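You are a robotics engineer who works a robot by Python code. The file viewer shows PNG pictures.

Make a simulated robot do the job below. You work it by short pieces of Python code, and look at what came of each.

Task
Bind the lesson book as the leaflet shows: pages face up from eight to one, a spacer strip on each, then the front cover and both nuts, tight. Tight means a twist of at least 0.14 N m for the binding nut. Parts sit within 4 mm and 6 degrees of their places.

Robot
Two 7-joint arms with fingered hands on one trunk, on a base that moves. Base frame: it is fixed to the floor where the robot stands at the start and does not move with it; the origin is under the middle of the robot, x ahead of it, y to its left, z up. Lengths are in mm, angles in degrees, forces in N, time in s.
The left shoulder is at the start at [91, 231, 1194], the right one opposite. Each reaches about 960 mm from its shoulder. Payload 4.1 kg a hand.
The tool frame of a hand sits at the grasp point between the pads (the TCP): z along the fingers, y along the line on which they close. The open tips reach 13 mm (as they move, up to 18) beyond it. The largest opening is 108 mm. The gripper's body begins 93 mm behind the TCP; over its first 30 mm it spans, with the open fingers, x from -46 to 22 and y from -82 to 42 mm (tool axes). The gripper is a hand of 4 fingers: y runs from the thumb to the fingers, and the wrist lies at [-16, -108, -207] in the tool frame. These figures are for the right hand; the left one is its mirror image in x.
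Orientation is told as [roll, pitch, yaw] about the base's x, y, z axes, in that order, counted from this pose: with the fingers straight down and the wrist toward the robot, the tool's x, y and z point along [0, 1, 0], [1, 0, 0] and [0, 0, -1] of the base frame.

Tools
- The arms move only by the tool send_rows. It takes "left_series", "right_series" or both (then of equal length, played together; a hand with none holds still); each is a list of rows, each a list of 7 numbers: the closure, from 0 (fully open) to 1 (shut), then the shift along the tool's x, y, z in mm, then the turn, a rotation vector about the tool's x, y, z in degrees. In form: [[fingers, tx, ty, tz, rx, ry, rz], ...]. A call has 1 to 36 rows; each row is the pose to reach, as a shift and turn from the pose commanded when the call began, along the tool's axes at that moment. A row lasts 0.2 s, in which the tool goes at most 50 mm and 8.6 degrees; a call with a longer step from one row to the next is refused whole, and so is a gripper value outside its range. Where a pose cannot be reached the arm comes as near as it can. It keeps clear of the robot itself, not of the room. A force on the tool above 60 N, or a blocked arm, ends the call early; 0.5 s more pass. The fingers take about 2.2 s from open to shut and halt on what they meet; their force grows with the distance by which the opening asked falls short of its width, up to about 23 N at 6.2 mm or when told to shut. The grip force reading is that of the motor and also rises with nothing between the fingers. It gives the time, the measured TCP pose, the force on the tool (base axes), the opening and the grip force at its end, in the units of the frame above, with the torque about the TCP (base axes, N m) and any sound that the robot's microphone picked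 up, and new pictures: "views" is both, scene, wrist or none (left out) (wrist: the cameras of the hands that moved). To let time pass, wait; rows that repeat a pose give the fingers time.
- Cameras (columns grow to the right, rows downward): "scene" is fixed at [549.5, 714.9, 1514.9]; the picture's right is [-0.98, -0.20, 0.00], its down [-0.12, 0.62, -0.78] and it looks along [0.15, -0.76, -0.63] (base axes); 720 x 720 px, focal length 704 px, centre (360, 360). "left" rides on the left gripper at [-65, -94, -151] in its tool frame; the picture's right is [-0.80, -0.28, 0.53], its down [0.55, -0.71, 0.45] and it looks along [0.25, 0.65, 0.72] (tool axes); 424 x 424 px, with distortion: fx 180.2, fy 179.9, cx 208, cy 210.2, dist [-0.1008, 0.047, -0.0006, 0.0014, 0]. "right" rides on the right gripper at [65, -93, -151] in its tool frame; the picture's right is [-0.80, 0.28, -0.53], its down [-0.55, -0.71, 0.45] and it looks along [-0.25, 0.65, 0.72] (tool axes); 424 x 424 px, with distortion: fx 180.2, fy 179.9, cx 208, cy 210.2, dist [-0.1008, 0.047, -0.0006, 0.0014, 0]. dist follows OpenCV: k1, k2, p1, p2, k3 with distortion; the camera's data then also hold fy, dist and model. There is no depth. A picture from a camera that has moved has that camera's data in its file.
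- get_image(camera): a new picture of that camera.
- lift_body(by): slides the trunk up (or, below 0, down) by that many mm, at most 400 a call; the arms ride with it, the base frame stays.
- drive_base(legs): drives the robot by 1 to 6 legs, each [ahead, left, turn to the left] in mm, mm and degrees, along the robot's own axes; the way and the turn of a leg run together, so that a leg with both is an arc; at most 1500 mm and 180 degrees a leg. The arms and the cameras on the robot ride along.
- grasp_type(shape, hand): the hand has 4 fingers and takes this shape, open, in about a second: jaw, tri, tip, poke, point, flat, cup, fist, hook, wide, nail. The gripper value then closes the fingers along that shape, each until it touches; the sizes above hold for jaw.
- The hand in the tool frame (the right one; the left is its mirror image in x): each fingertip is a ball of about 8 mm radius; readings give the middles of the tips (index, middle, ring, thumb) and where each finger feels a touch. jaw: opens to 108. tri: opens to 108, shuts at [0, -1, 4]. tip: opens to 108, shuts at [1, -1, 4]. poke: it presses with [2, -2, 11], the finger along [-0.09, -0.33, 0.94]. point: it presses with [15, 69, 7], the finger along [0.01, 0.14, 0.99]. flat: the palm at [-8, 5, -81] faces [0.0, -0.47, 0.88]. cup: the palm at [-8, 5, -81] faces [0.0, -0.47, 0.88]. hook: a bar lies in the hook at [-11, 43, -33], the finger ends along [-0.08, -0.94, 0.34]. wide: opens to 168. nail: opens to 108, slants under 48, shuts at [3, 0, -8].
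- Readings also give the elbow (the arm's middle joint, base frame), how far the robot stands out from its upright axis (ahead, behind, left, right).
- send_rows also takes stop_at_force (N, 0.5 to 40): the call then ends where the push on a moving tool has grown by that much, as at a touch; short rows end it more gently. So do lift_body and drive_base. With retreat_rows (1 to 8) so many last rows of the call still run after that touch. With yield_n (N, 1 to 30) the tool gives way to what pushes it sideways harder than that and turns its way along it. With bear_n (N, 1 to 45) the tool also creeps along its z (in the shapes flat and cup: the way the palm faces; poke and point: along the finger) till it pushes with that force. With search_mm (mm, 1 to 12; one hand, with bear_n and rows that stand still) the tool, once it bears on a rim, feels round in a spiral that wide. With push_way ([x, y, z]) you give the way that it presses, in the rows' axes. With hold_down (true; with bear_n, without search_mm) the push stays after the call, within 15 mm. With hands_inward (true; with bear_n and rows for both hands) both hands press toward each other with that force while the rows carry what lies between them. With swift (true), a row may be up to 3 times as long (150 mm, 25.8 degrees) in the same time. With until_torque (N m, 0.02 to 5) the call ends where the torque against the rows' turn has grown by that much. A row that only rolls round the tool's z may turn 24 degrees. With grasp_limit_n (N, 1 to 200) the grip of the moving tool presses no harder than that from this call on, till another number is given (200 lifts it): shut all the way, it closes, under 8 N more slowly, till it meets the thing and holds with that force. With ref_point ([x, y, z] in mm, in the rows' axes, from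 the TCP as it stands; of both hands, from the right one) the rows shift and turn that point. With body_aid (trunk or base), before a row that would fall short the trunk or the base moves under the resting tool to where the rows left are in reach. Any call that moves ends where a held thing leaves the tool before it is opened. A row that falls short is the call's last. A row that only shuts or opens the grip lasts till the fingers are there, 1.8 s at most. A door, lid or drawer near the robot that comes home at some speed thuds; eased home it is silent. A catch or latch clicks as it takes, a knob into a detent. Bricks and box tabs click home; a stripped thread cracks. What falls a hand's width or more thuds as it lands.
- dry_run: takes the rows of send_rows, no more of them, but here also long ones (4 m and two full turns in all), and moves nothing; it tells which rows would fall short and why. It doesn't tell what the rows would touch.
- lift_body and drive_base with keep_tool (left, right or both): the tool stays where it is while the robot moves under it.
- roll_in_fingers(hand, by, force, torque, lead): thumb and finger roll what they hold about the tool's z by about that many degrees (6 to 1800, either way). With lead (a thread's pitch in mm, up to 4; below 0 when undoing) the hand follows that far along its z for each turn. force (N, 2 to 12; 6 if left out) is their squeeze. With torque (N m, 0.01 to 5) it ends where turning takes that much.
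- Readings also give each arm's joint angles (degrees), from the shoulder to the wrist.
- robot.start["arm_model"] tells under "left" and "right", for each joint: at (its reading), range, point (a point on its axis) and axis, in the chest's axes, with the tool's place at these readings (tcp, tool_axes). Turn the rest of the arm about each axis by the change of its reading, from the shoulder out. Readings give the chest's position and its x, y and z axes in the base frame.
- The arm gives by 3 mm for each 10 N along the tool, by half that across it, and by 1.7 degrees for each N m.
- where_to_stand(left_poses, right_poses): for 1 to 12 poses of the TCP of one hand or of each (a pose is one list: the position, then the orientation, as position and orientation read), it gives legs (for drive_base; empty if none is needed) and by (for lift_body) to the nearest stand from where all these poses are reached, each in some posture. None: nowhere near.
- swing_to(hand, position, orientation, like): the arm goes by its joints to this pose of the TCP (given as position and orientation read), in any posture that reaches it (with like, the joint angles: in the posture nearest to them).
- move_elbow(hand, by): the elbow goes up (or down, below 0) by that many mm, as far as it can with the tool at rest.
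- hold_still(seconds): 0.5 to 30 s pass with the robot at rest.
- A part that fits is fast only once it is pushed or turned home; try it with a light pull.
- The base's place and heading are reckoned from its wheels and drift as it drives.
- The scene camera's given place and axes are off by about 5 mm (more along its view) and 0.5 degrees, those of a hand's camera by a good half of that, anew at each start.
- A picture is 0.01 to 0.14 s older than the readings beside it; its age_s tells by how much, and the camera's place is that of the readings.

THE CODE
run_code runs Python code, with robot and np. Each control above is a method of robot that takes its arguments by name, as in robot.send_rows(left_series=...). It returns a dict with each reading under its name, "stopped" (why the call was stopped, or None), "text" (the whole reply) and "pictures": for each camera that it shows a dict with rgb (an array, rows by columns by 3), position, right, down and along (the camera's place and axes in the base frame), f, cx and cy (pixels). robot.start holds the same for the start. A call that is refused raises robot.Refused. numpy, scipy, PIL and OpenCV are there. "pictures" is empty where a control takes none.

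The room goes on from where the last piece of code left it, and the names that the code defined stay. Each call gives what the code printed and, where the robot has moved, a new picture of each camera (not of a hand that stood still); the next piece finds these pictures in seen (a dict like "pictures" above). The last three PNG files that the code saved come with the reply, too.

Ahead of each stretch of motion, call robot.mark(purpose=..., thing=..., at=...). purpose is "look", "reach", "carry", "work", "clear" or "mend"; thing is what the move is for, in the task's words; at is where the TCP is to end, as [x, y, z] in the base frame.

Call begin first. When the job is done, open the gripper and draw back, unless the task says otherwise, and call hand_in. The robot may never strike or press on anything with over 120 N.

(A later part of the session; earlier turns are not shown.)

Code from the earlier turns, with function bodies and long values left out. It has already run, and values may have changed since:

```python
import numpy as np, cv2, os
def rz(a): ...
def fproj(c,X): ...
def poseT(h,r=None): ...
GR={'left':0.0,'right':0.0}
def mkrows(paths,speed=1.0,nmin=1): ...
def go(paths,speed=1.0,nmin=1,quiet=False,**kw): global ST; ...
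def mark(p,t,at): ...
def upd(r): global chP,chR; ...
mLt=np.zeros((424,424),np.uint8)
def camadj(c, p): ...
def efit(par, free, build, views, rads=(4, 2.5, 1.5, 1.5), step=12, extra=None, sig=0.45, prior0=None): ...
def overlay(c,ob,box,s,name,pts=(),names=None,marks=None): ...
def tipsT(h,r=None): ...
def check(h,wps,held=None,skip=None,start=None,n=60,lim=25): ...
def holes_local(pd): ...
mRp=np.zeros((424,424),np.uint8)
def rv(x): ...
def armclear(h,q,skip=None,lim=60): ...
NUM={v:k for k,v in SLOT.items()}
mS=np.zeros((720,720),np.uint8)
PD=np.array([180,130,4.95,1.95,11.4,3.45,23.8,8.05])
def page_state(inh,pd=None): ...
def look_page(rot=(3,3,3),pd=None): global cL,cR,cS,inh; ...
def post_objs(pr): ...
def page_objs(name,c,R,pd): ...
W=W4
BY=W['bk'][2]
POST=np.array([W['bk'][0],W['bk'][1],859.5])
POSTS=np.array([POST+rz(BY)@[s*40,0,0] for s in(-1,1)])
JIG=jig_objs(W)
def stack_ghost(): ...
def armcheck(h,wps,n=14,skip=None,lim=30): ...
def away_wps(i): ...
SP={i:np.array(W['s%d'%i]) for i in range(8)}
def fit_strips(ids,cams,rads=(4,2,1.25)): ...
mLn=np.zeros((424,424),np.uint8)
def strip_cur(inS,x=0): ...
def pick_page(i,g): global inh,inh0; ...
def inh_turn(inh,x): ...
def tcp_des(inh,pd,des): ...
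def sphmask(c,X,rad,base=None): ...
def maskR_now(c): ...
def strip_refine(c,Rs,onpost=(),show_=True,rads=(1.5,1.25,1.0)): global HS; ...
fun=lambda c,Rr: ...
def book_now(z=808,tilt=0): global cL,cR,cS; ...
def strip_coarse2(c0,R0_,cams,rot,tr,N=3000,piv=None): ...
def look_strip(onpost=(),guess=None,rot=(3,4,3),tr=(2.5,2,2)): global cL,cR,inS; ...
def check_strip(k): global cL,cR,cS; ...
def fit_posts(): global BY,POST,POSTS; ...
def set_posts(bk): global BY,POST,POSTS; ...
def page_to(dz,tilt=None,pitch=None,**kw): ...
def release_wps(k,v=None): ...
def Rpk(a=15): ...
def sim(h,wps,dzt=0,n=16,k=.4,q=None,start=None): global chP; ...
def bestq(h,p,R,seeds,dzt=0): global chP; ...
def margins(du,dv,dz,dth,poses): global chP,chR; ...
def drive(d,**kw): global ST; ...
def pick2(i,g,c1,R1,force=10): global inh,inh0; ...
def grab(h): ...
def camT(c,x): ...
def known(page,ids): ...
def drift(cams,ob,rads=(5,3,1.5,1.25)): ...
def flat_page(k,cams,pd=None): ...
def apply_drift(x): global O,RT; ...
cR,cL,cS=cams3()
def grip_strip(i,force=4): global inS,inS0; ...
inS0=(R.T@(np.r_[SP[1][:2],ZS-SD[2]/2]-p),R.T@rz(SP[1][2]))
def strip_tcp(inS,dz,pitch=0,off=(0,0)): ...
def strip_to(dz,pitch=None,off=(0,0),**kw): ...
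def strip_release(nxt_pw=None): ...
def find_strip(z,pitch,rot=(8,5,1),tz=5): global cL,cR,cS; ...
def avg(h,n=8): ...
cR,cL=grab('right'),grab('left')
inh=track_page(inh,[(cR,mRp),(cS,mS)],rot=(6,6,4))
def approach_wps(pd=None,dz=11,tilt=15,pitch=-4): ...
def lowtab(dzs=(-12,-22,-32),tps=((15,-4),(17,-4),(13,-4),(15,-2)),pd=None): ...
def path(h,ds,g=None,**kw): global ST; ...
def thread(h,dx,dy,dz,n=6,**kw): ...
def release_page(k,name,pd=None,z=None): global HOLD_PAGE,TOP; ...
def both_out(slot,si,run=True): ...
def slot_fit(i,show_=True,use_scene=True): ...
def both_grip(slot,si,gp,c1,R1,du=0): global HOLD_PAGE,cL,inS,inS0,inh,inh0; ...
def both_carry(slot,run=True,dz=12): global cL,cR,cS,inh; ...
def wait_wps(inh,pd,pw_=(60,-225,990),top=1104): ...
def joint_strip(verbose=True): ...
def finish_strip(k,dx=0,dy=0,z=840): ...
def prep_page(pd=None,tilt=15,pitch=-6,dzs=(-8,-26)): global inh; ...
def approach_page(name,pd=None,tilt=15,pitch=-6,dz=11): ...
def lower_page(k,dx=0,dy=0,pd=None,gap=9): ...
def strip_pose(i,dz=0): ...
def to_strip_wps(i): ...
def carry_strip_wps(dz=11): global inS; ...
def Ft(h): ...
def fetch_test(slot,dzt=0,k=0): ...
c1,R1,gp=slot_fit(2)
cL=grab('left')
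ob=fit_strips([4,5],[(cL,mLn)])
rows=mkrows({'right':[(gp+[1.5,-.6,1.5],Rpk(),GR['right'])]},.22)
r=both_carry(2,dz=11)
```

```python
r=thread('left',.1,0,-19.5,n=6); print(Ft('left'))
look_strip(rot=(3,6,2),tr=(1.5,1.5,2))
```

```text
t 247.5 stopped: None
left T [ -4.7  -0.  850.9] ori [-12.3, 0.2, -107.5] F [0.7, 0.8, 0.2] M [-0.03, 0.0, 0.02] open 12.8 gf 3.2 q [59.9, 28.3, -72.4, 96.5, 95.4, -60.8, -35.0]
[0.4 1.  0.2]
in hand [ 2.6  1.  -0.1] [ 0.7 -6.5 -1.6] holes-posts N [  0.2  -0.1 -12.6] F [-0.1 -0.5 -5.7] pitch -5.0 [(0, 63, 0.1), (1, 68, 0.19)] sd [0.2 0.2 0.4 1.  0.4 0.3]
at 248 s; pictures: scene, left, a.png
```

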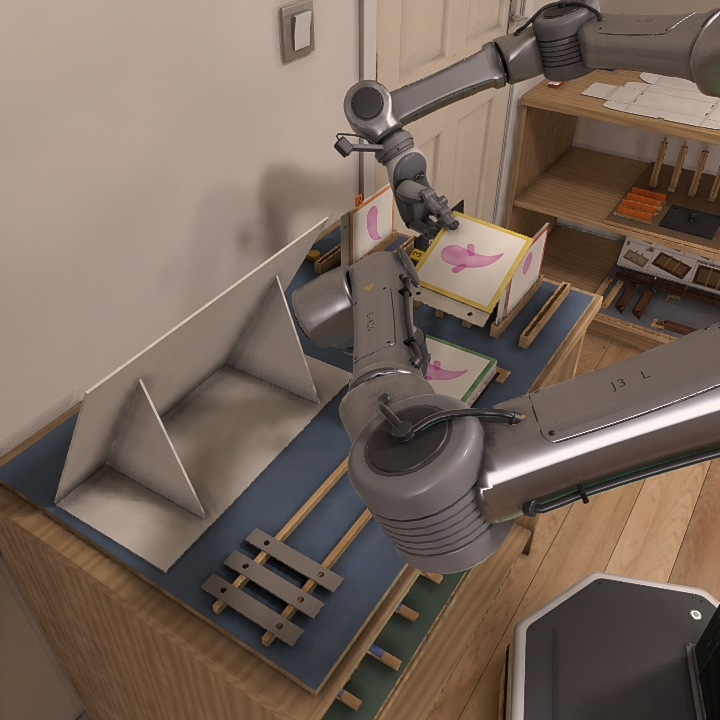

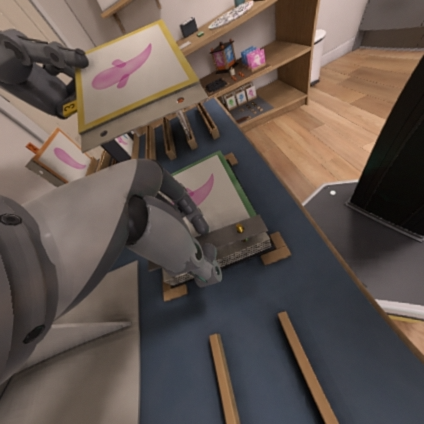

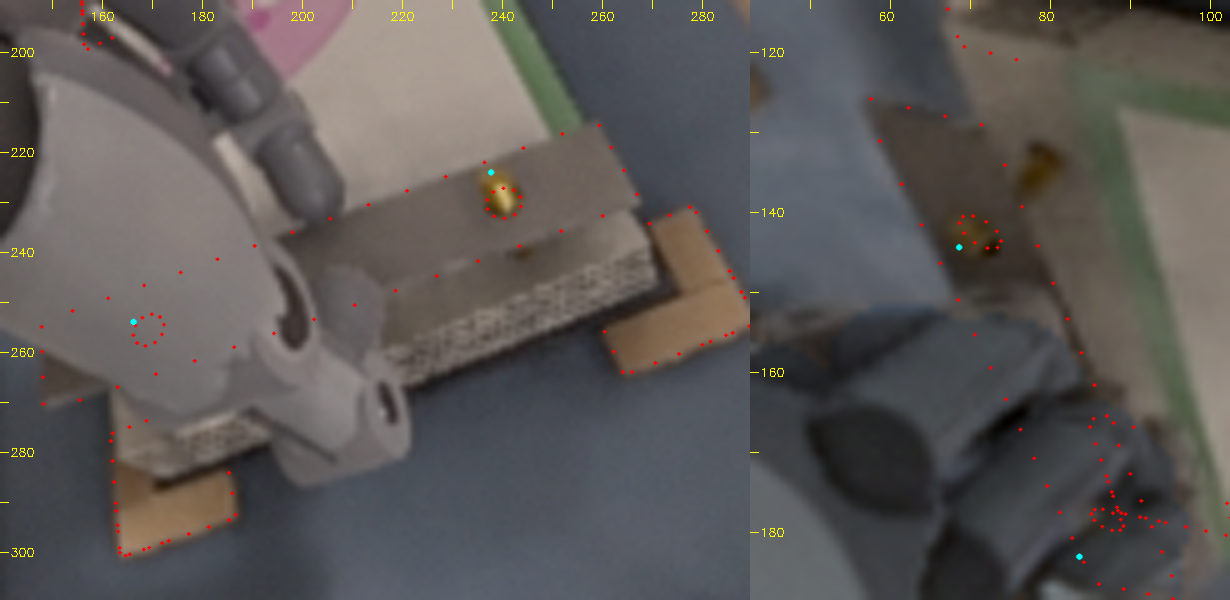

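```python
def finish_strip(k,dx=0,dy=0,z=840):
    p,_=poseT('left'); dz=z-p[2]
    r=path('left',[(dx,dy,dz*f) for f in(.15,.55,1)],stop_at_force=5); print(Ft('left'))
    look_strip(rot=(3,7,2),tr=(1.5,1.5,2))
    if abs(HS[1,2]-HS[0,2])<11 and HS[:,2].max()<max(847,812.5+5*k+3):
        r=strip_release(); check_strip(k); return True
    return False
print(finish_strip(4,.4,.6,z=838))
```

```text
t 248.6 stopped: None
left T [ -3.9  -0.3 838.6] ori [-12.3, 0.2, -107.5] F [-0.3, -0.3, 0.0] M [0.02, -0.01, 0.03] open 12.5 gf 3.7 q [59.1, 27.6, -72.8, 95.0, 95.0, -60.5, -36.3]
[-0.2 -0.4  0. ]
in hand [ 2.8 -0.2 -0.4] [ 1.2 -3.2 -2.3] holes-posts N [  0.9   1.3 -22.3] F [  0.9  -0.2 -19.9] pitch -1.7 [(0, 65, 0.13), (1, 63, 0.19)] sd [0.2 0.3 0.4 1.2 0.5 0.4]
t 250.1 stopped: None
left T [ -3.8  -0.2 838.9] ori [-12.3, 0.2, -107.5] F [-0.1, -0.8, -0.5] M [0.01, 0.0, 0.01] open 29.0 gf 0.1 q [59.1, 27.6, -72.8, 95.0, 95.0, -60.5, -36.3]
t 252.4 stopped: None
left T [ 42.9 131.9 858.2] ori [3.4, 8.6, -90.1] F [1.7, 1.1, 0.5] M [-0.03, 0.05, 0.02] open 29.4 gf 0.0 q [59.5, 41.7, -75.1, 104.3, 73.8, -52.8, -19.6]
strip centre [ -1.5  -0.3 828.7] ends z 828.1 829.2 [(0, 76, 0.16), (1, 72, 0.2)]
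True
at 252 s; pictures: scene, left, a.png
```

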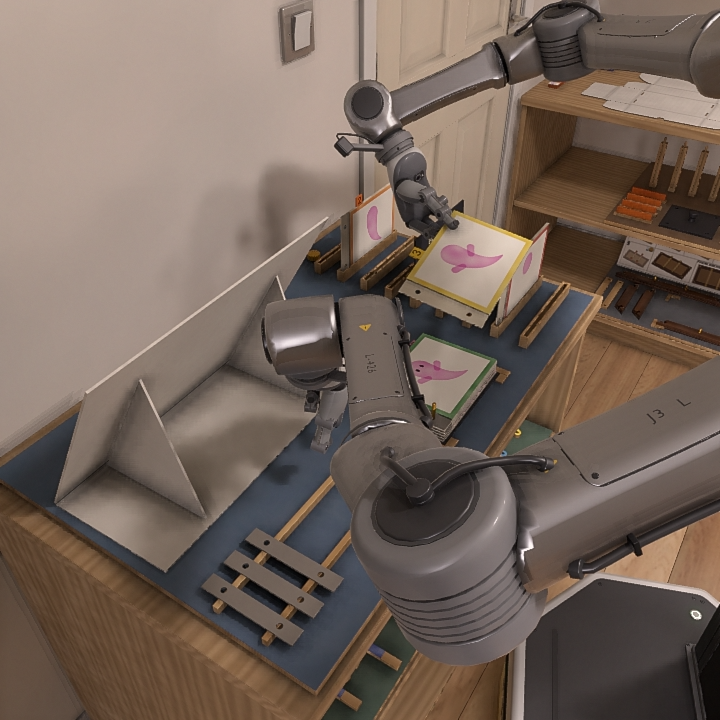

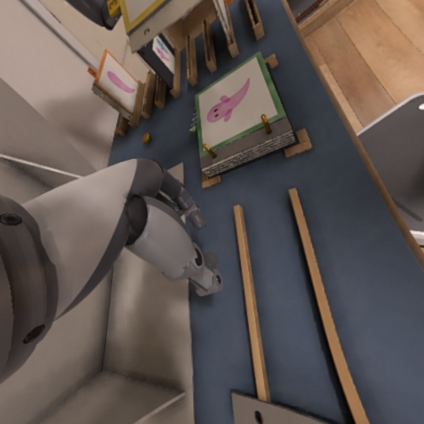

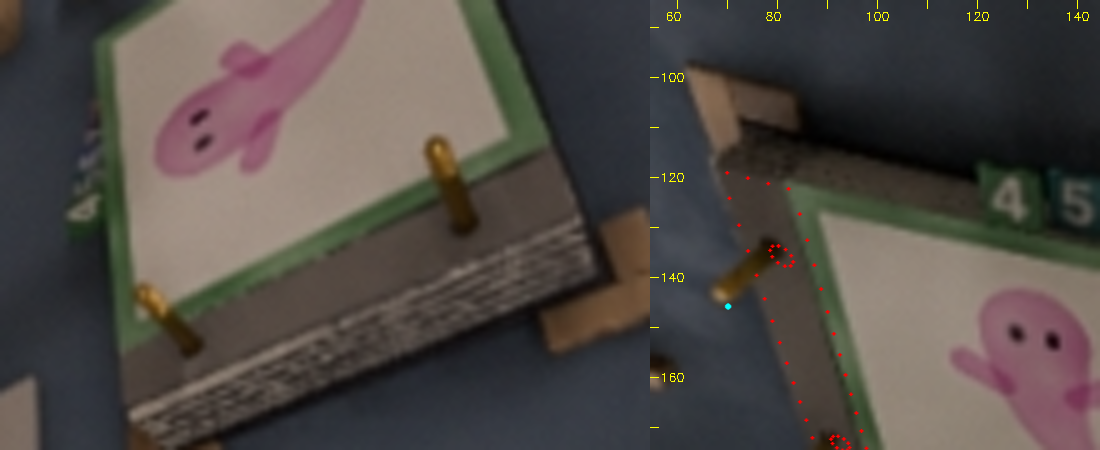

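```python
prep_page(dzs=(-17,),tilt=14,pitch=-5); print(POST,BY)
r=approach_page('page 3',dz=11,tilt=14,pitch=-5)
```

```text
posts [-1.57, -1.62, 0.97] [0.2, 0.26, 0.24] was [-2.42, -0.19, 0.32] [(0, 73, 0.21), (1, 72, 0.25)]
turn in hand [ 7.5 -2.4  6.9] grip on page [56.7 48.7  1.6] [(0, 148, 0.2), (1, 127, 0.12), (2, 81, 0.22)]
holes-posts N [  4.5 -93.2  91.1] F [  3.5 -88.2 102.3] tilt 15.6 pitch -8.1 yaw 4.5
clear: {('hand', 'pg4'): (12.9, np.float64(0.39), 7), ('held', 'postN'): (8.6, np.float64(1.0), 1), ('held', 'postF'): (14.0, np.float64(1.0), 5)}
arm: {'pg7': (21, 1.0, 6)} end q [  53.   50.  -76.   62.  -56.   94. -117.]
-17 14 -5 [  49. -132.  878.] [  49.   46.  -70.   57.  -62.   97. -119.] {'pg7': (3, 6), 'tab7': (22, 6)} {'stack': 15}
-17 11 -5 [  49. -134.  872.] [  48.   46.  -69.   55.  -61.   96. -123.] {'pg7': (-1, 6), 'tab7': (17, 6)} {'table': 23, 'stack': 10}
-17 14 -2 [  51. -132.  876.] [  49.   45.  -71.   53.  -60.  100. -120.] {'pg7': (-6, 6), 'tab7': (19, 6)} {'table': 24, 'stack': 12}
-17 11 -2 [  51. -134.  869.] [  48.   44.  -70.   51.  -60.   99. -124.] {'pg7': (-7, 6), 'tab7': (14, 6)} {'table': 16, 'stack': 7}
[ -1.8  -1.1 859.5] 0.9082303300524643
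t 254.5 stopped: None
right T [  49.8 -131.1  908.1] ori [-82.4, 78.6, -126.4] F [0.3, -0.7, -0.8] M [-0.02, 0.0, 0.01] open 2.8 gf 9.4 q [52.2, 50.1, -75.0, 62.6, -56.0, 94.5, -116.4]
{'pg7': (24, 6)}
turn in hand [ 7.9 -2.3  6.6] grip on page [56.4 50.2  2.8] [(0, 121, 0.19), (1, 173, 0.15), (2, 88, 0.1)]
holes-posts N [0.7 1.4 8.2] F [ 0.3  0.9 15.3] tilt 13.8 pitch -5.1 yaw 0.5
at 255 s; pictures: scene, right, a.png
```

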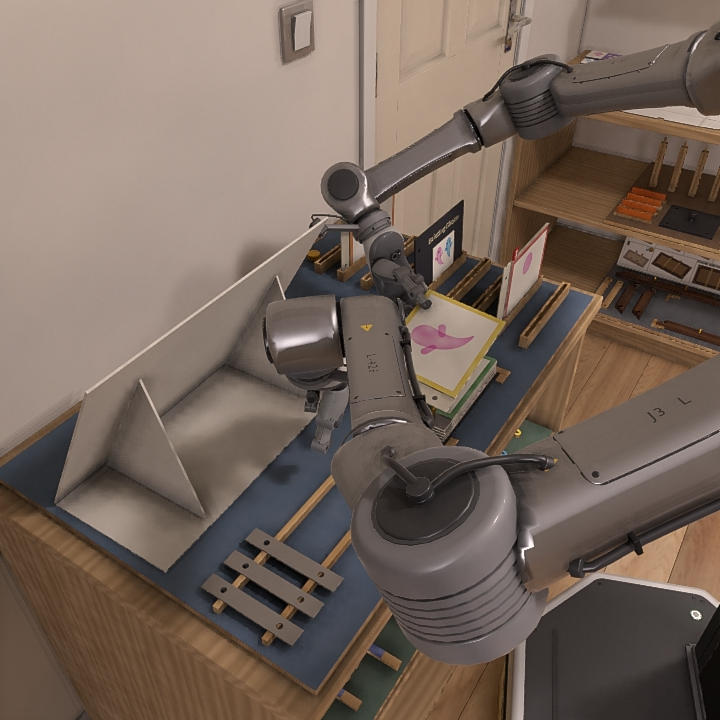

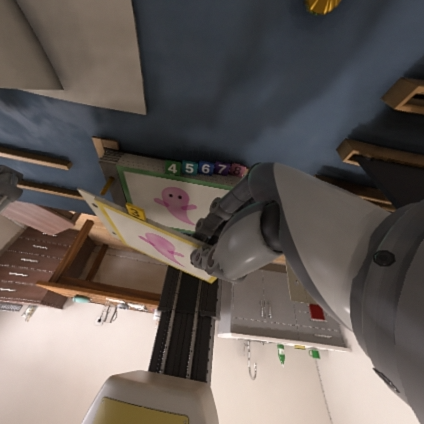

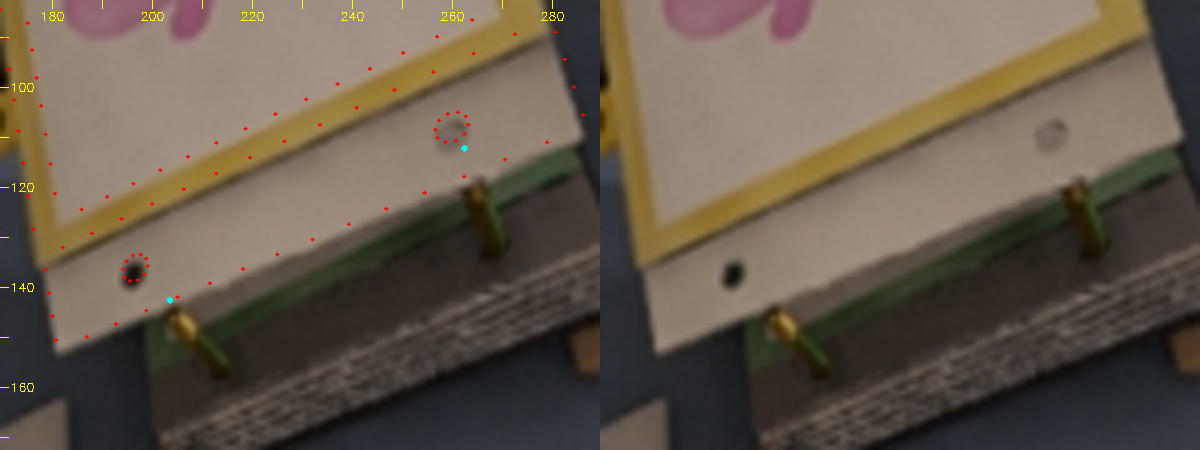

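```python
def joint_page(pd=None,inh_=None):
    pd=PD if pd is None else pd
    p,R=poseT('right'); c0,R0_=p+R@inh[0],R@inh[1]; cams=[(cR,mRp),(cL,mLt),(cS,mS)]
    pose=lambda pr:(c0+R0_@pr['x'][:3],R0_@rv(pr['x'][3:]))
    def build(pr): return {**page_objs('pg',*pose(pr),pd),**JIG,**post_objs({**W,'bk':pr['bk']}),**stack_ghost()}
    par={'x':np.zeros(6),'bk':np.r_[POST[:2],BY]}; fr={'x':[2,2,2,2,2,2],'bk':[.8,.8,.4]}
    for i in range(3): par['c%d'%i]=np.zeros(6); fr['c%d'%i]=[.6]*3+[.08]*3 if i<2 else [.3]*3+[.02]*3
    pr,info=efit(par,fr,build,[((lambda pr,c=c,i=i:camadj(c,pr['c%d'%i])),m_,None) for i,(c,m_) in enumerate(cams)],rads=(1.5,1.25,1),step=9,sig=.35)
    c,Rp=pose(pr); bk=pr['bk']; P=np.array([np.r_[bk[:2],859.5]+rz(bk[2])@[s*40,0,0] for s in(-1,1)]); H=c+holes_local(pd)@Rp.T
    print('joint: posts',bk.round(2).tolist(),info['sd']['bk'].round(2).tolist(),'N',(H-P)[0],'F',(H-P)[1],info['stat'])
    c2=camadj(cL,pr['c1']); u=fproj(c2,POST)[0].astype(int); box=(u[0]-55,u[1]-35,u[0]+55,u[1]+45)
    overlay(c2,build(pr),box,9,'a.png',pts=P); return H-P,bk
D,bk=joint_page(); print(W['ptz'],W['pr'])
lowtab((-17,),((16,-6.5),(15,-6.5),(16,-5)))
```

```text
joint: posts [-2.1, -0.38, 1.01] [0.23, 0.35, 0.38] N [0.9 0.6 8.2] F [ 0.6 -0.  15.3] [(0, 137, 0.16), (1, 186, 0.14), (2, 90, 0.1)]
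[855.3] [2.4]
-17 16 -6.5 [  49. -131.  885.] [  49.   47.  -70.   59.  -62.   96. -116.] {'pg7': (12, 6)} {'stack': 22}
-17 15 -6.5 [  49. -131.  883.] [  49.   47.  -70.   59.  -62.   96. -117.] {'pg7': (10, 6)} {'stack': 20}
-17 16 -5 [  50. -131.  884.] [  50.   46.  -70.   57.  -62.   98. -117.] {'pg7': (6, 6)} {'stack': 20}
at 255 s; pictures: a.png
```

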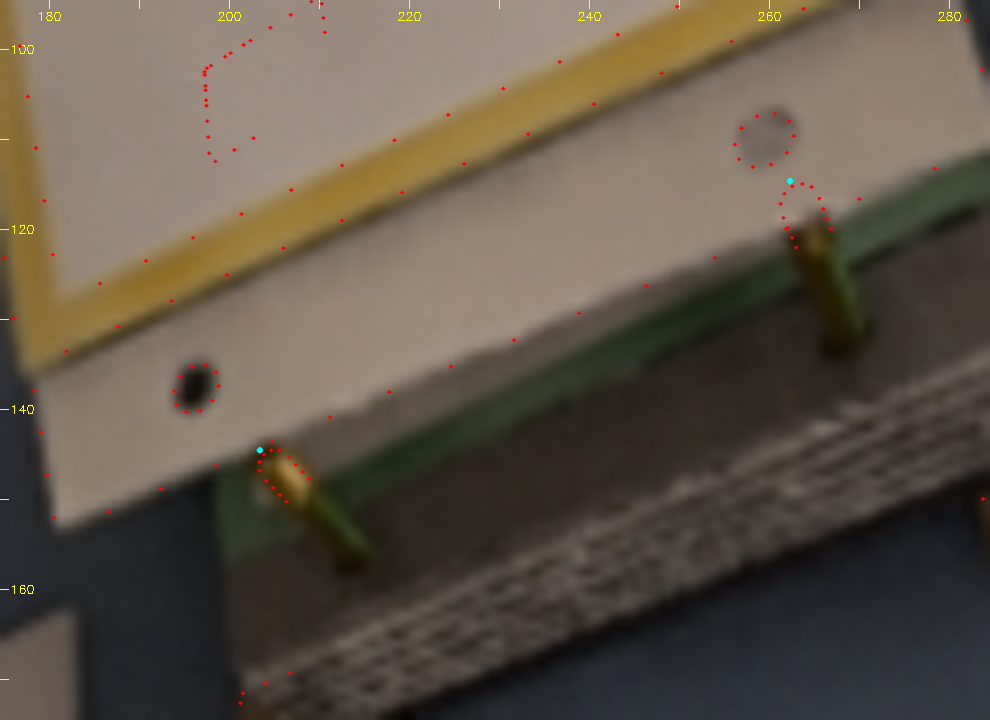

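```python
set_posts([-2.1,-.4,.9])
r=page_to(7,15.5,-6.5,n=2); look_page(); D,bk=joint_page()
```

```text
t 255.4 stopped: None
right T [  48.2 -132.2  906.3] ori [-73.9, 77.3, -117.6] F [0.0, -0.4, -1.0] M [-0.03, -0.01, 0.04] open 2.8 gf 9.8 q [52.9, 50.7, -75.4, 64.2, -57.4, 93.7, -114.9]
{}
turn in hand [ 8.  -2.3  6.6] grip on page [56.9 49.9  1.3] [(0, 120, 0.21), (1, 170, 0.12), (2, 90, 0.09)]
holes-posts N [-0.3 -1.4  1.5] F [-0.9 -1.1 10.9] tilt 15.3 pitch -6.8 yaw 1.1
joint: posts [-2.52, -0.22, 0.93] [0.41, 0.42, 0.38] N [ 0.1 -1.7  1.5] F [-0.5 -1.4 11. ] [(0, 132, 0.19), (1, 181, 0.12), (2, 91, 0.08)]
at 255 s; pictures: scene, right, a.png
```

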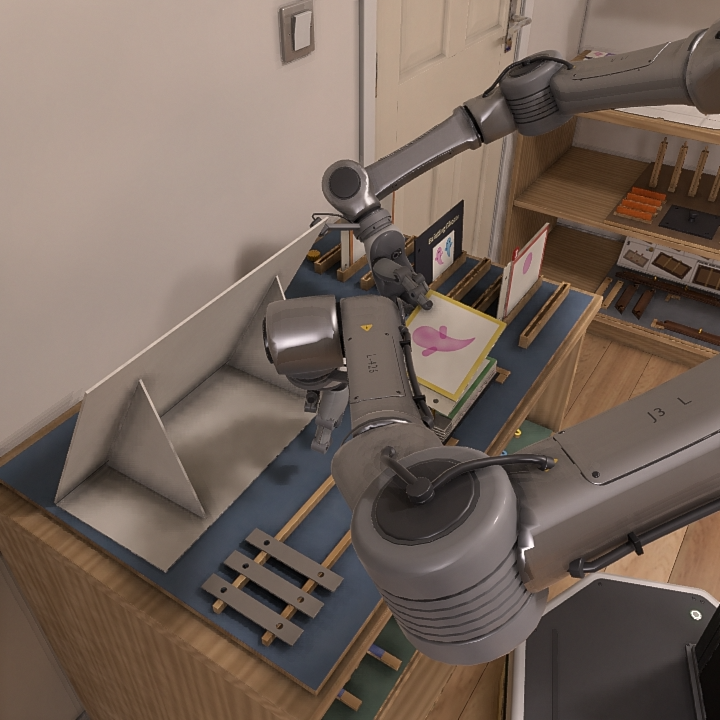

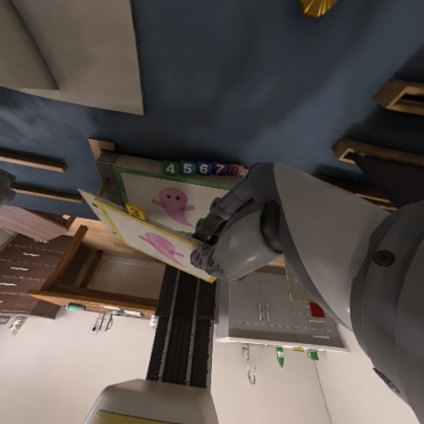

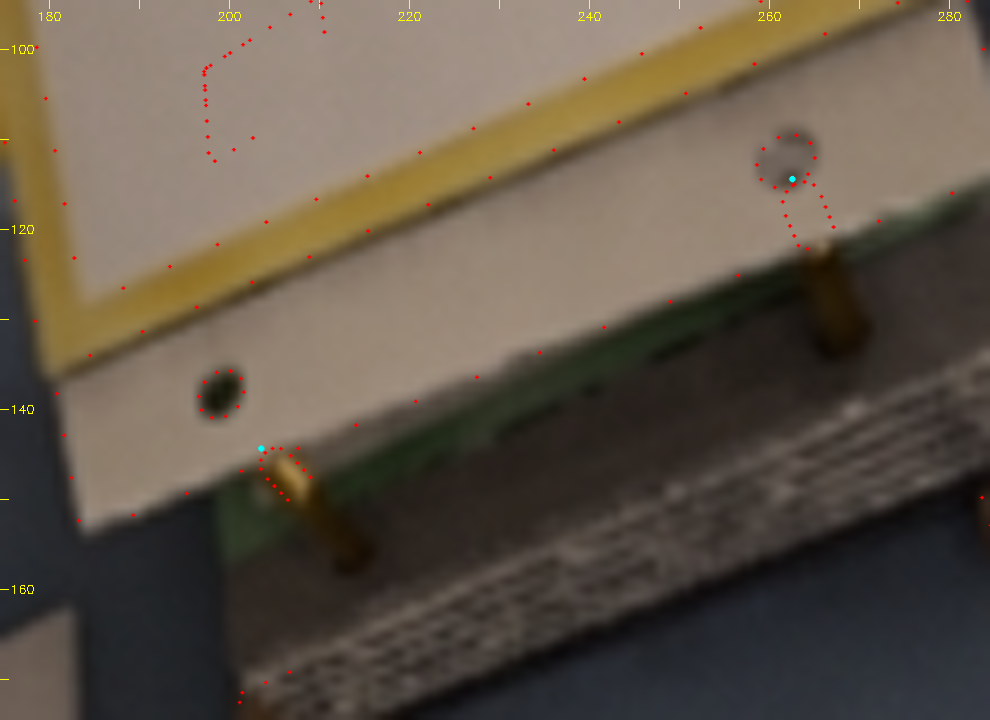

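```python
def thread_page(k,name,dx,dy,pd=None,z=None,gap=8,auto=True):
    H=page_state(inh,pd); dz=-(H[1,2]-859.5)-6.5
    r=thread('right',dx,dy,dz); upd(r); print(Ft('right'),armclear('right',r['right_joint angles'],lim=30)); look_page(rot=(5,5,3),pd=pd)
    H=page_state(inh,pd); D=H-POSTS
    ok=D[1,2]<-3.5 and D[0,2]>-19 and np.abs(D[:,:2]).max()<1.8; print(ok)
    if ok and auto:
        if H[0,2]-(805.7+5*k+gap)>2.5: H=lower_page(k,float(np.clip(.3-D[:,0].mean(),-.8,.8)),float(np.clip(.2-D[:,1].mean(),-.8,.8)),pd=pd,gap=gap)
        if H[1,2]-H[0,2]<11.5 and H[0,2]-(805.7+5*k+gap)<3.5: return release_page(k,name,pd=pd,z=840+5*k if z is None else z)
r=thread_page(5,'page 3',.8,1.6,gap=7)
```

```text
holes-posts N [-0.3 -1.4  1.5] F [-0.9 -1.1 10.9] tilt 15.3 pitch -6.8 yaw 1.1
t 257.3 stopped: None
right T [  49.  -130.1  889.9] ori [-74.1, 77.4, -117.8] F [-0.2, -0.8, 0.2] M [-0.07, -0.03, 0.01] open 2.8 gf 9.8 q [52.2, 49.1, -75.8, 61.6, -58.0, 93.4, -116.5]
[ 0.1 -0.8  0.2] {'pg7': (20, 6)}
turn in hand [ 8.1 -2.3  6.4] grip on page [56.  50.   1.7] [(0, 115, 0.17), (1, 183, 0.13), (2, 84, 0.07)]
holes-posts N [  0.9   0.1 -14.9] F [ 0.3  0.2 -5.4] tilt 15.2 pitch -6.8 yaw 1.0
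holes-posts N [  0.9   0.1 -14.9] F [ 0.3  0.2 -5.4] tilt 15.2 pitch -6.8 yaw 1.0
True
holes-posts N [  0.9   0.1 -14.9] F [ 0.3  0.2 -5.4] tilt 15.2 pitch -6.8 yaw 1.0
t 258.4 stopped: None
right T [  48.4 -130.3  883.9] ori [-74.1, 77.4, -117.8] F [0.3, 0.3, -1.1] M [-0.02, 0.0, -0.01] open 2.8 gf 9.4 q [51.8, 48.6, -75.9, 60.8, -58.2, 93.2, -117.1]
{'pg7': (16, 6)}
turn in hand [ 8.  -2.2  6.2] grip on page [56.1 50.3  2.2] [(0, 117, 0.19), (1, 182, 0.13), (2, 87, 0.07)]
holes-posts N [  0.4   0.2 -21.4] F [ -0.2  -0.  -11.8] tilt 15.1 pitch -6.9 yaw 0.8
holes-posts N [  0.4   0.2 -21.4] F [ -0.2  -0.  -11.8] tilt 15.1 pitch -6.9 yaw 0.8
clear: {('hand', 'stack'): (12.8, np.float64(0.78), 0), ('hand', 'board'): (16.5, np.float64(0.78), 16)}
arm: {'pg7': (12, 0.0, 6)} end q [  58.   49.  -79.   60.  -72.   86. -119.]
t 261.3 stopped: None
right T [ 104.9 -140.3  860.4] ori [-23.1, 64.3, -63.4] F [0.2, -0.4, 0.2] M [-0.02, 0.0, -0.02] open 19.3 gf 0.0 q [58.8, 49.5, -79.6, 60.7, -71.0, 85.4, -118.2]
holes [-40.9  -1.1 831.5] [ 39.1   0.3 831.4] tilt 0.1 pitch 0.1 corners z [np.float64(830.6), np.float64(830.3), np.float64(830.8), np.float64(830.5)] [(0, 188, 0.16), (1, 80, 0.11)]
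at 261 s; pictures: scene, right, a.png
```

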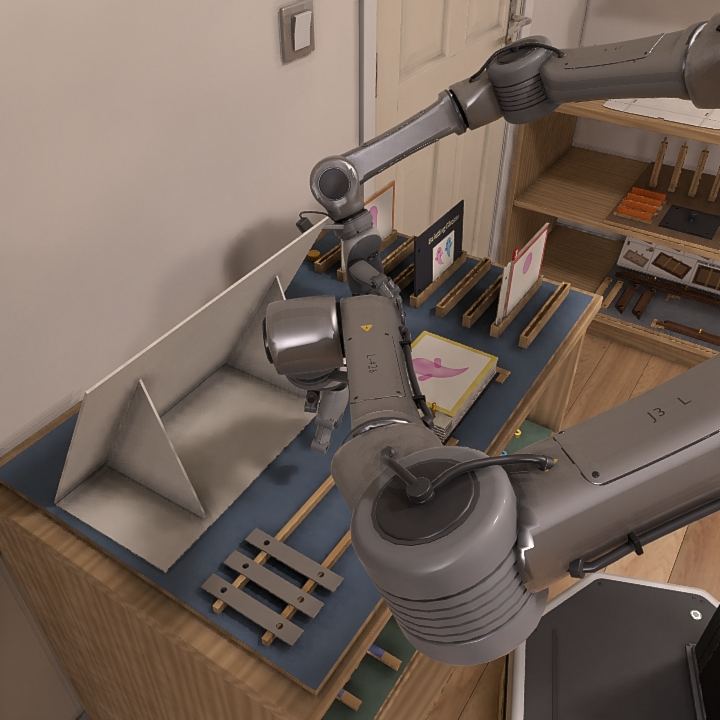

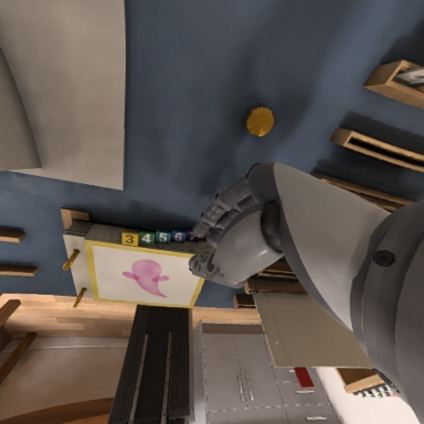

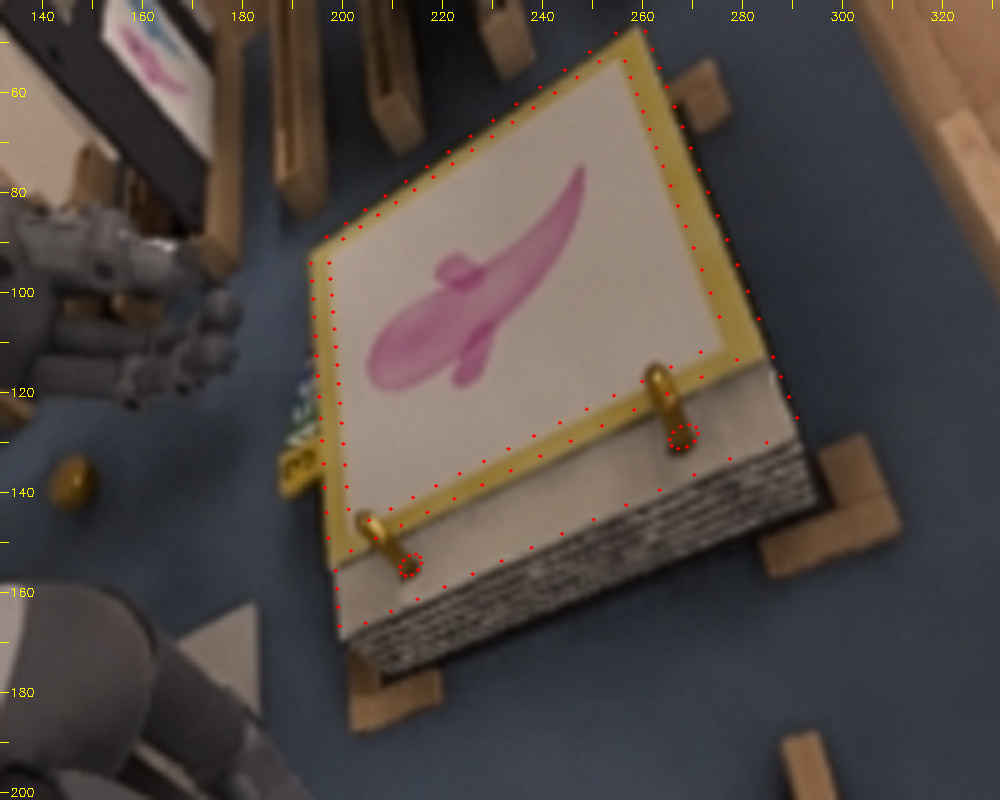

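```python
def both_out(slot,si,run=True):
    wR=away_wps(slot); wL=to_strip_wps(si)
    check('right',wR); armcheck('right',wR); check('left',wL); armcheck('left',wL)
    rows=mkrows({'right':wR,'left':wL},.85); t=robot.dry_run(**rows)['text'][:60]; print(t)
    if run and t.startswith('every'):
        mark('reach','page %s'%NUM[slot] if slot!=4 else 'front cover',wR[-1][0]); r=go({'right':wR,'left':wL},speed=.85); upd(r); return r
SP[5]=np.array([-13.5,286,.3]); SP[6]=np.array([-13.6,324.3,.3]); SP[7]=np.array([-13.8,362.5,.3])
r=both_out(7,5)
c1,R1,gp=slot_fit(7)
cL=grab('left'); ob=fit_strips([5,6,7],[(cL,mLn)]); overlay(cL,ob,(140,190,310,330),5,'a.png',pts=tipsT('left')[[0,3]]);
```

```text
clear: {('hand', 'board'): (23.9, np.float64(0.0), 16), ('hand', 'pg7'): (-7.5, np.float64(1.0), 1)}
arm: {} end q [  44.   89.  -71.   80.  -84.   23. -151.]
clear: {('hand', 'table'): (12.1, np.float64(1.0), 1)}
arm: {} end q [ 57.  46. -67.  79. 113. -75. -74.]
every row is in reach
left fingertips at the last pose, as n
t 265.4 stopped: None
right T [ 296.3 -409.7  943. ] ori [14.9, -0.2, -21.0] F [0.3, -0.3, 0.4] M [0.0, -0.01, -0.02] open 26.8 gf 0.0 q [45.0, 89.5, -71.1, 81.3, -85.0, 23.0, -150.0]
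left T [-16.5 283.5 828.6] ori [-10.8, 0.3, -109.7] F [0.0, -0.4, -0.1] M [-0.02, 0.04, 0.02] open 24.9 gf 0.0 q [55.7, 46.5, -66.1, 79.0, 111.8, -75.1, -73.8]
centre [ 298.1 -351.7  867.7] grip point [ 295.2 -407.2  917.6] [(0, 105, 0.38)]
{5: array([-13. , 286. ,   0.6]), 6: array([-13.1, 324.3,   0.2]), 7: array([-13.6, 362.3,   0.1])} [(0, 81, 0.1)]
at 265 s; pictures: scene, right, left, b.png, a.png
```

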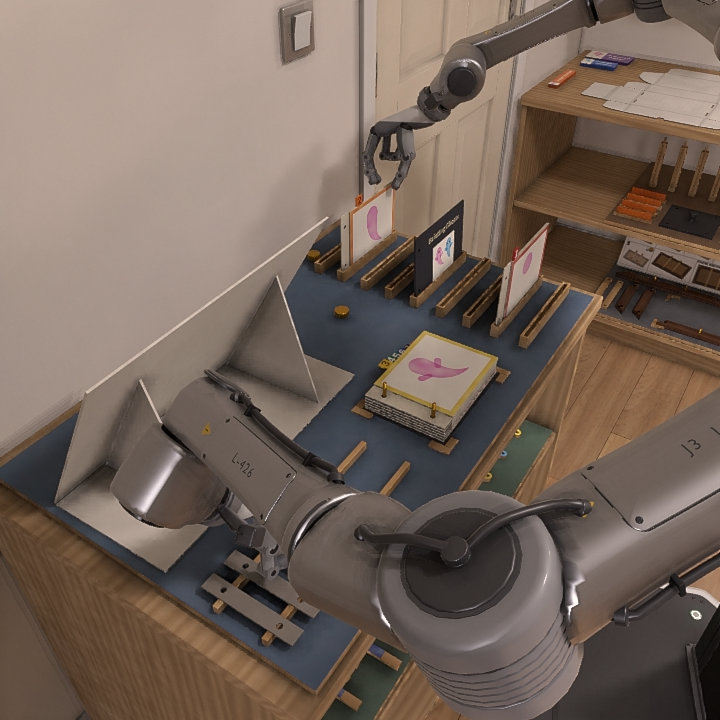

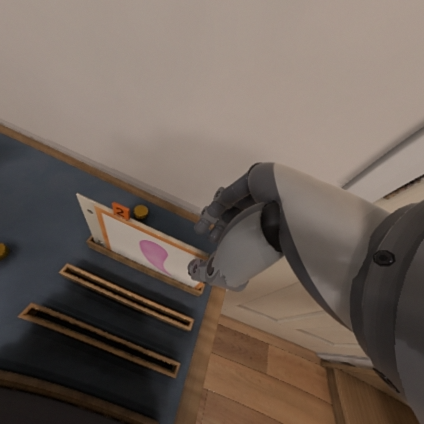

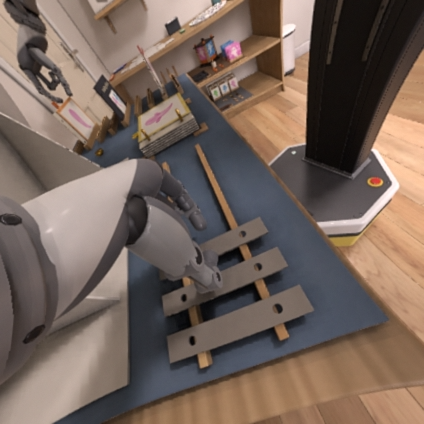

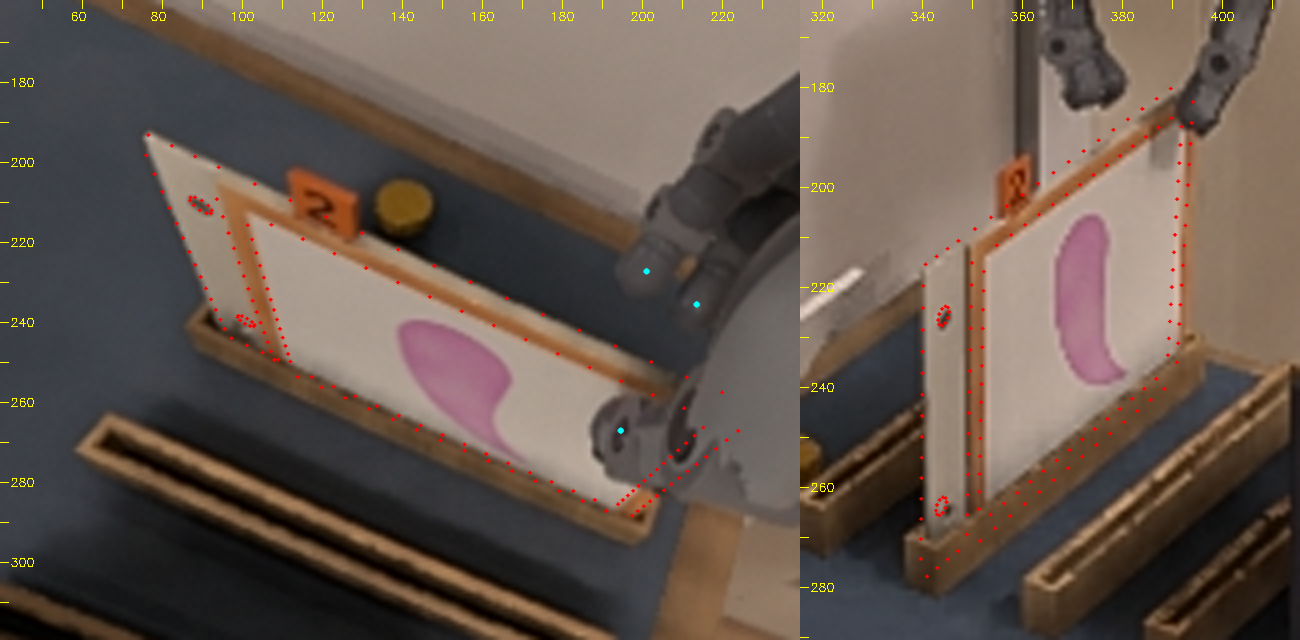

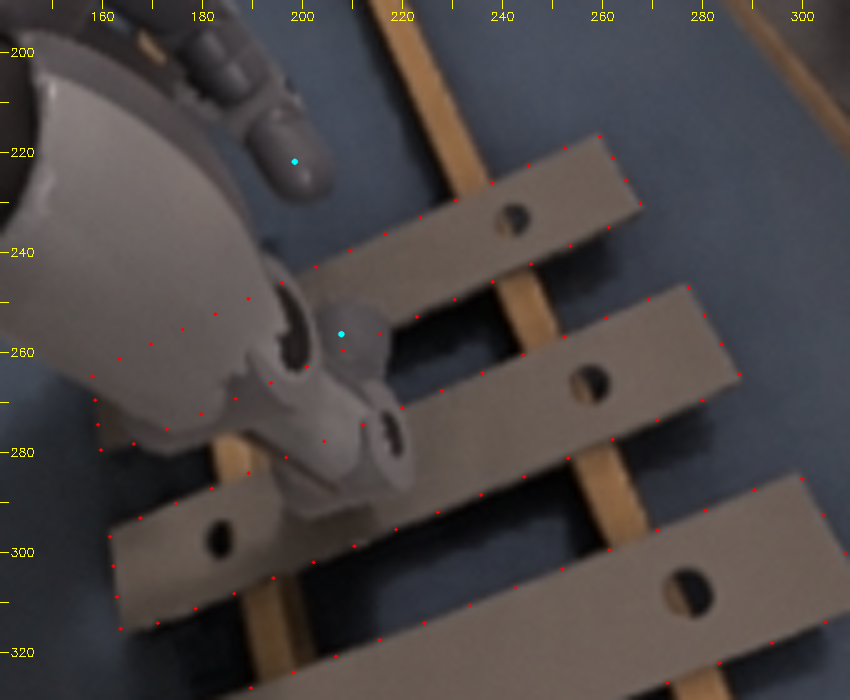

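```python
NV=[grab('right'),grab('scene')]
r=both_grip(7,5,gp+[0,0,1.2],c1,R1)
NV.append(grab('right'))
if not r['stopped'] and r['left_opening']>11 and abs(inS0[0][2]+1.5)<1.5: r=both_carry(7,dz=11)
```

```text
t 266.9 stopped: None
right T [ 297.5 -408.5  921. ] ori [14.9, 0.0, -21.5] F [0.5, -0.3, 0.1] M [0.0, 0.0, -0.02] open 26.8 gf 0.1 q [44.1, 87.5, -71.7, 79.8, -86.6, 21.5, -148.6]
left T [-16.1 281.6 814.8] ori [-10.8, 0.3, -109.7] F [0.2, 0.3, 0.1] M [0.03, -0.02, 0.01] open 24.9 gf 0.0 q [54.9, 45.2, -66.2, 77.2, 111.1, -74.6, -75.0]
t 269.0 stopped: None
right T [ 297.4 -408.8  921.1] ori [14.9, 0.0, -21.5] F [0.5, -0.3, 0.9] M [-0.01, -0.01, 0.02] open 1.6 gf 10.0 q [44.1, 87.5, -71.7, 79.8, -86.7, 21.5, -148.6]
[[9.3, 1.1, 3.6], [-9.1, 0.6, 4.8], None, [1.2, -4.0, 3.4]]
t 270.7 stopped: None
left T [-16.  281.5 815.3] ori [-10.8, 0.3, -109.7] F [0.8, 0.1, 2.4] M [-0.03, 0.01, 0.0] open 12.8 gf 3.9 q [54.9, 45.2, -66.2, 77.2, 111.1, -74.7, -75.0]
[[1.2, 11.9, -1.4], None, None, [1.3, -9.4, -1.7]] [[-3.0, 16.2, -7.8], [8.8, -4.2, -58.8], [27.4, -6.0, -67.0], [-0.8, -14.4, -7.7]]
{5: array([-13.8, 283.5,   2.4])} [(0, 16, 0.15)]
[ 2.3 -1.9 -0.2]
clear: {('held', 'table'): (-1.1, np.float64(0.0), 0)}
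clear: {('held', 'table'): (-40.7, np.float64(0.0), 0)}
arm: {} end q [  58.   65.  -78.   73.  -54.  100. -119.]
arm: {} end q [ 63.  29. -73.  96.  99. -62. -37.]
27 every row is in reach
left fingertips at the last pose, as now bent (base frame): [[625.0, -31.0, 878.0], [653.0, -20.0, 925.0], [672.0, -25.0, 929.0], [637.0, -3.0, 878.0]]
right fingertips at the la
t 276.6 stopped: None
right T [  61.5 -219.2 1000.5] ori [-66.9, 77.0, -107.9] F [-0.4, -1.3, -0.7] M [-0.06, -0.03, 0.01] open 0.6 gf 10.0 q [58.2, 65.8, -77.3, 74.3, -53.8, 99.7, -117.6]
left T [ -4.6   1.  869.5] ori [-12.3, 0.3, -110.4] F [0.1, 0.2, 0.3] M [0.01, 0.04, -0.01] open 12.3 gf 2.8 q [63.8, 29.4, -74.4, 97.4, 99.8, -60.6, -36.9]
[[3.2, 12.1, -0.2], None, None, [1.9, -8.8, -0.7]] [[10.4, 0.8, 5.7], [-9.7, 0.3, 5.5], None, [1.3, -4.6, 2.3]]
turn in hand [ 2.9 -2.5  1.6] grip on page [56.3 52.5  2.2] [(0, 165, 0.17), (1, 113, 0.09)]
holes-posts N [ 15.7 -84.5  98.7] F [ 15.4 -88.6 104.7] tilt 15.3 pitch -4.3 yaw -2.1
in hand [ 2.2  0.9 -0. ] [ 2.1 -5.6  0.1] holes-posts N [-0.2 -0.   6.7] F [-0.4  1.2 12.4] pitch -4.1 [(0, 67, 0.16), (1, 68, 0.16)] sd [0.2 0.2 0.3 0.9 0.4 0.3]
at 277 s; pictures: scene, right, left, a.png
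```

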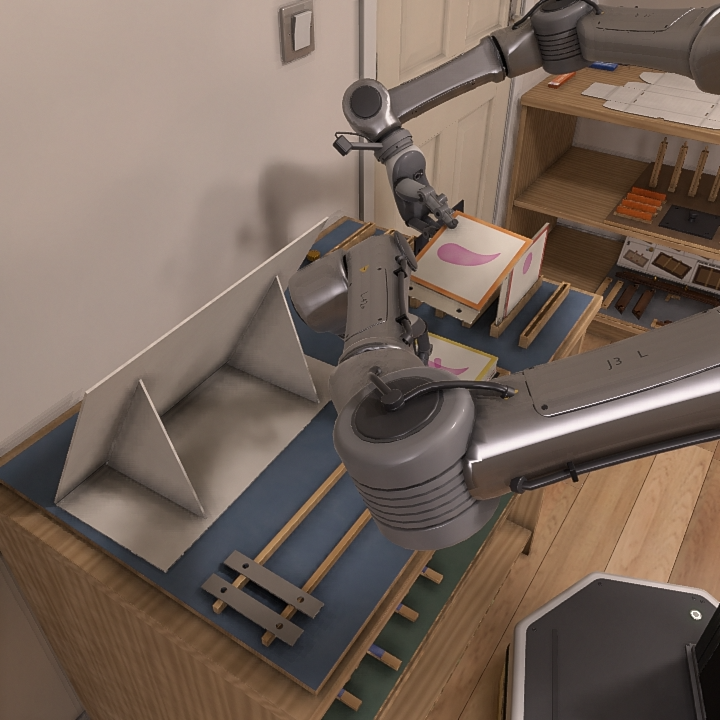

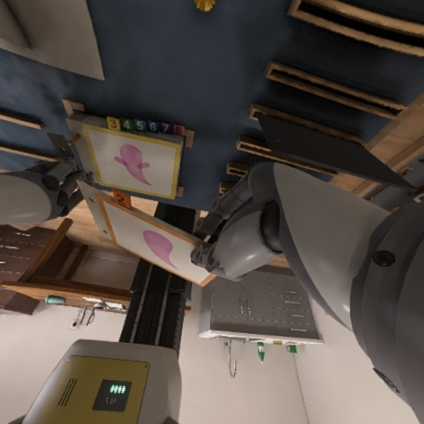

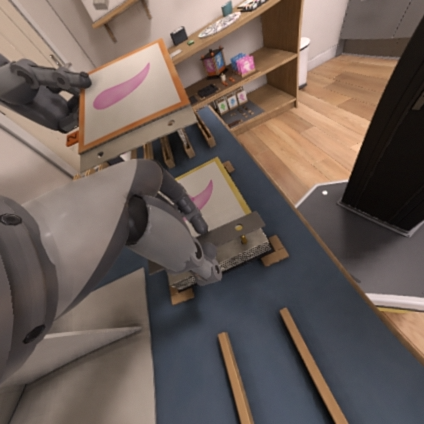

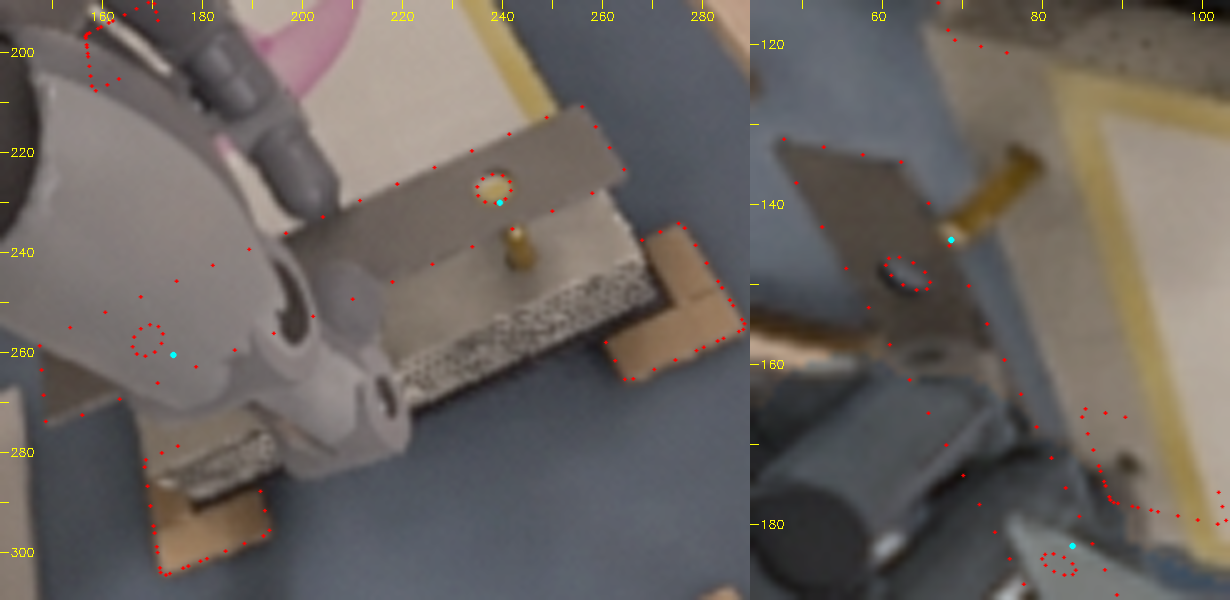

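```python
r=strip_to(4.5,-3.3,off=(.4,0),n=2)
look_strip(rot=(2,3,2),tr=(1.5,1.5,1.5))
D=HS-POSTS
if np.abs(D[:,:2]-[.4,0]).max()<1.3 and abs(D[0,1]-D[1,1])<.9:
    r=thread('left',float(.45-D[:,0].mean()),float(-D[:,1].mean()),float(-D[1,2]-6.5),n=4); print(Ft('left'))
    look_strip(rot=(3,6,2),tr=(1.5,1.5,2))
```

```text
t 277.5 stopped: None
left T [ -4.5   1.1 864.7] ori [-13.3, 0.3, -110.9] F [-0.3, 0.5, -1.0] M [0.02, 0.0, 0.04] open 12.3 gf 3.3 q [63.7, 28.4, -74.3, 95.4, 101.0, -61.7, -38.3]
in hand [ 3.1  1.7 -1.2] [-0.  -6.3  0.2] holes-posts N [ 1.  -0.5  2.9] F [0.8 0.3 8.3] pitch -3.8 [(0, 67, 0.16), (1, 68, 0.15)] sd [0.2 0.2 0.3 1.  0.4 0.3]
t 279.0 stopped: None
left T [ -6.3   1.6 850.6] ori [-13.3, 0.3, -110.9] F [1.2, -0.1, 0.6] M [0.02, 0.02, 0.01] open 14.5 gf 3.0 q [62.6, 27.7, -74.8, 94.2, 100.2, -61.2, -39.3]
[1.2 0.3 0.6]
in hand [ 4.   1.1 -1.4] [ 4.4 -1.4 -2. ] holes-posts N [-0.   2.2 -7.6] F [-0.  -0.2 -9.3] pitch 1.2 [(0, 62, 0.11), (1, 66, 0.12)] sd [0.2 0.2 0.4 0.9 0.4 0.3]
at 279 s; pictures: scene, left, a.png
```

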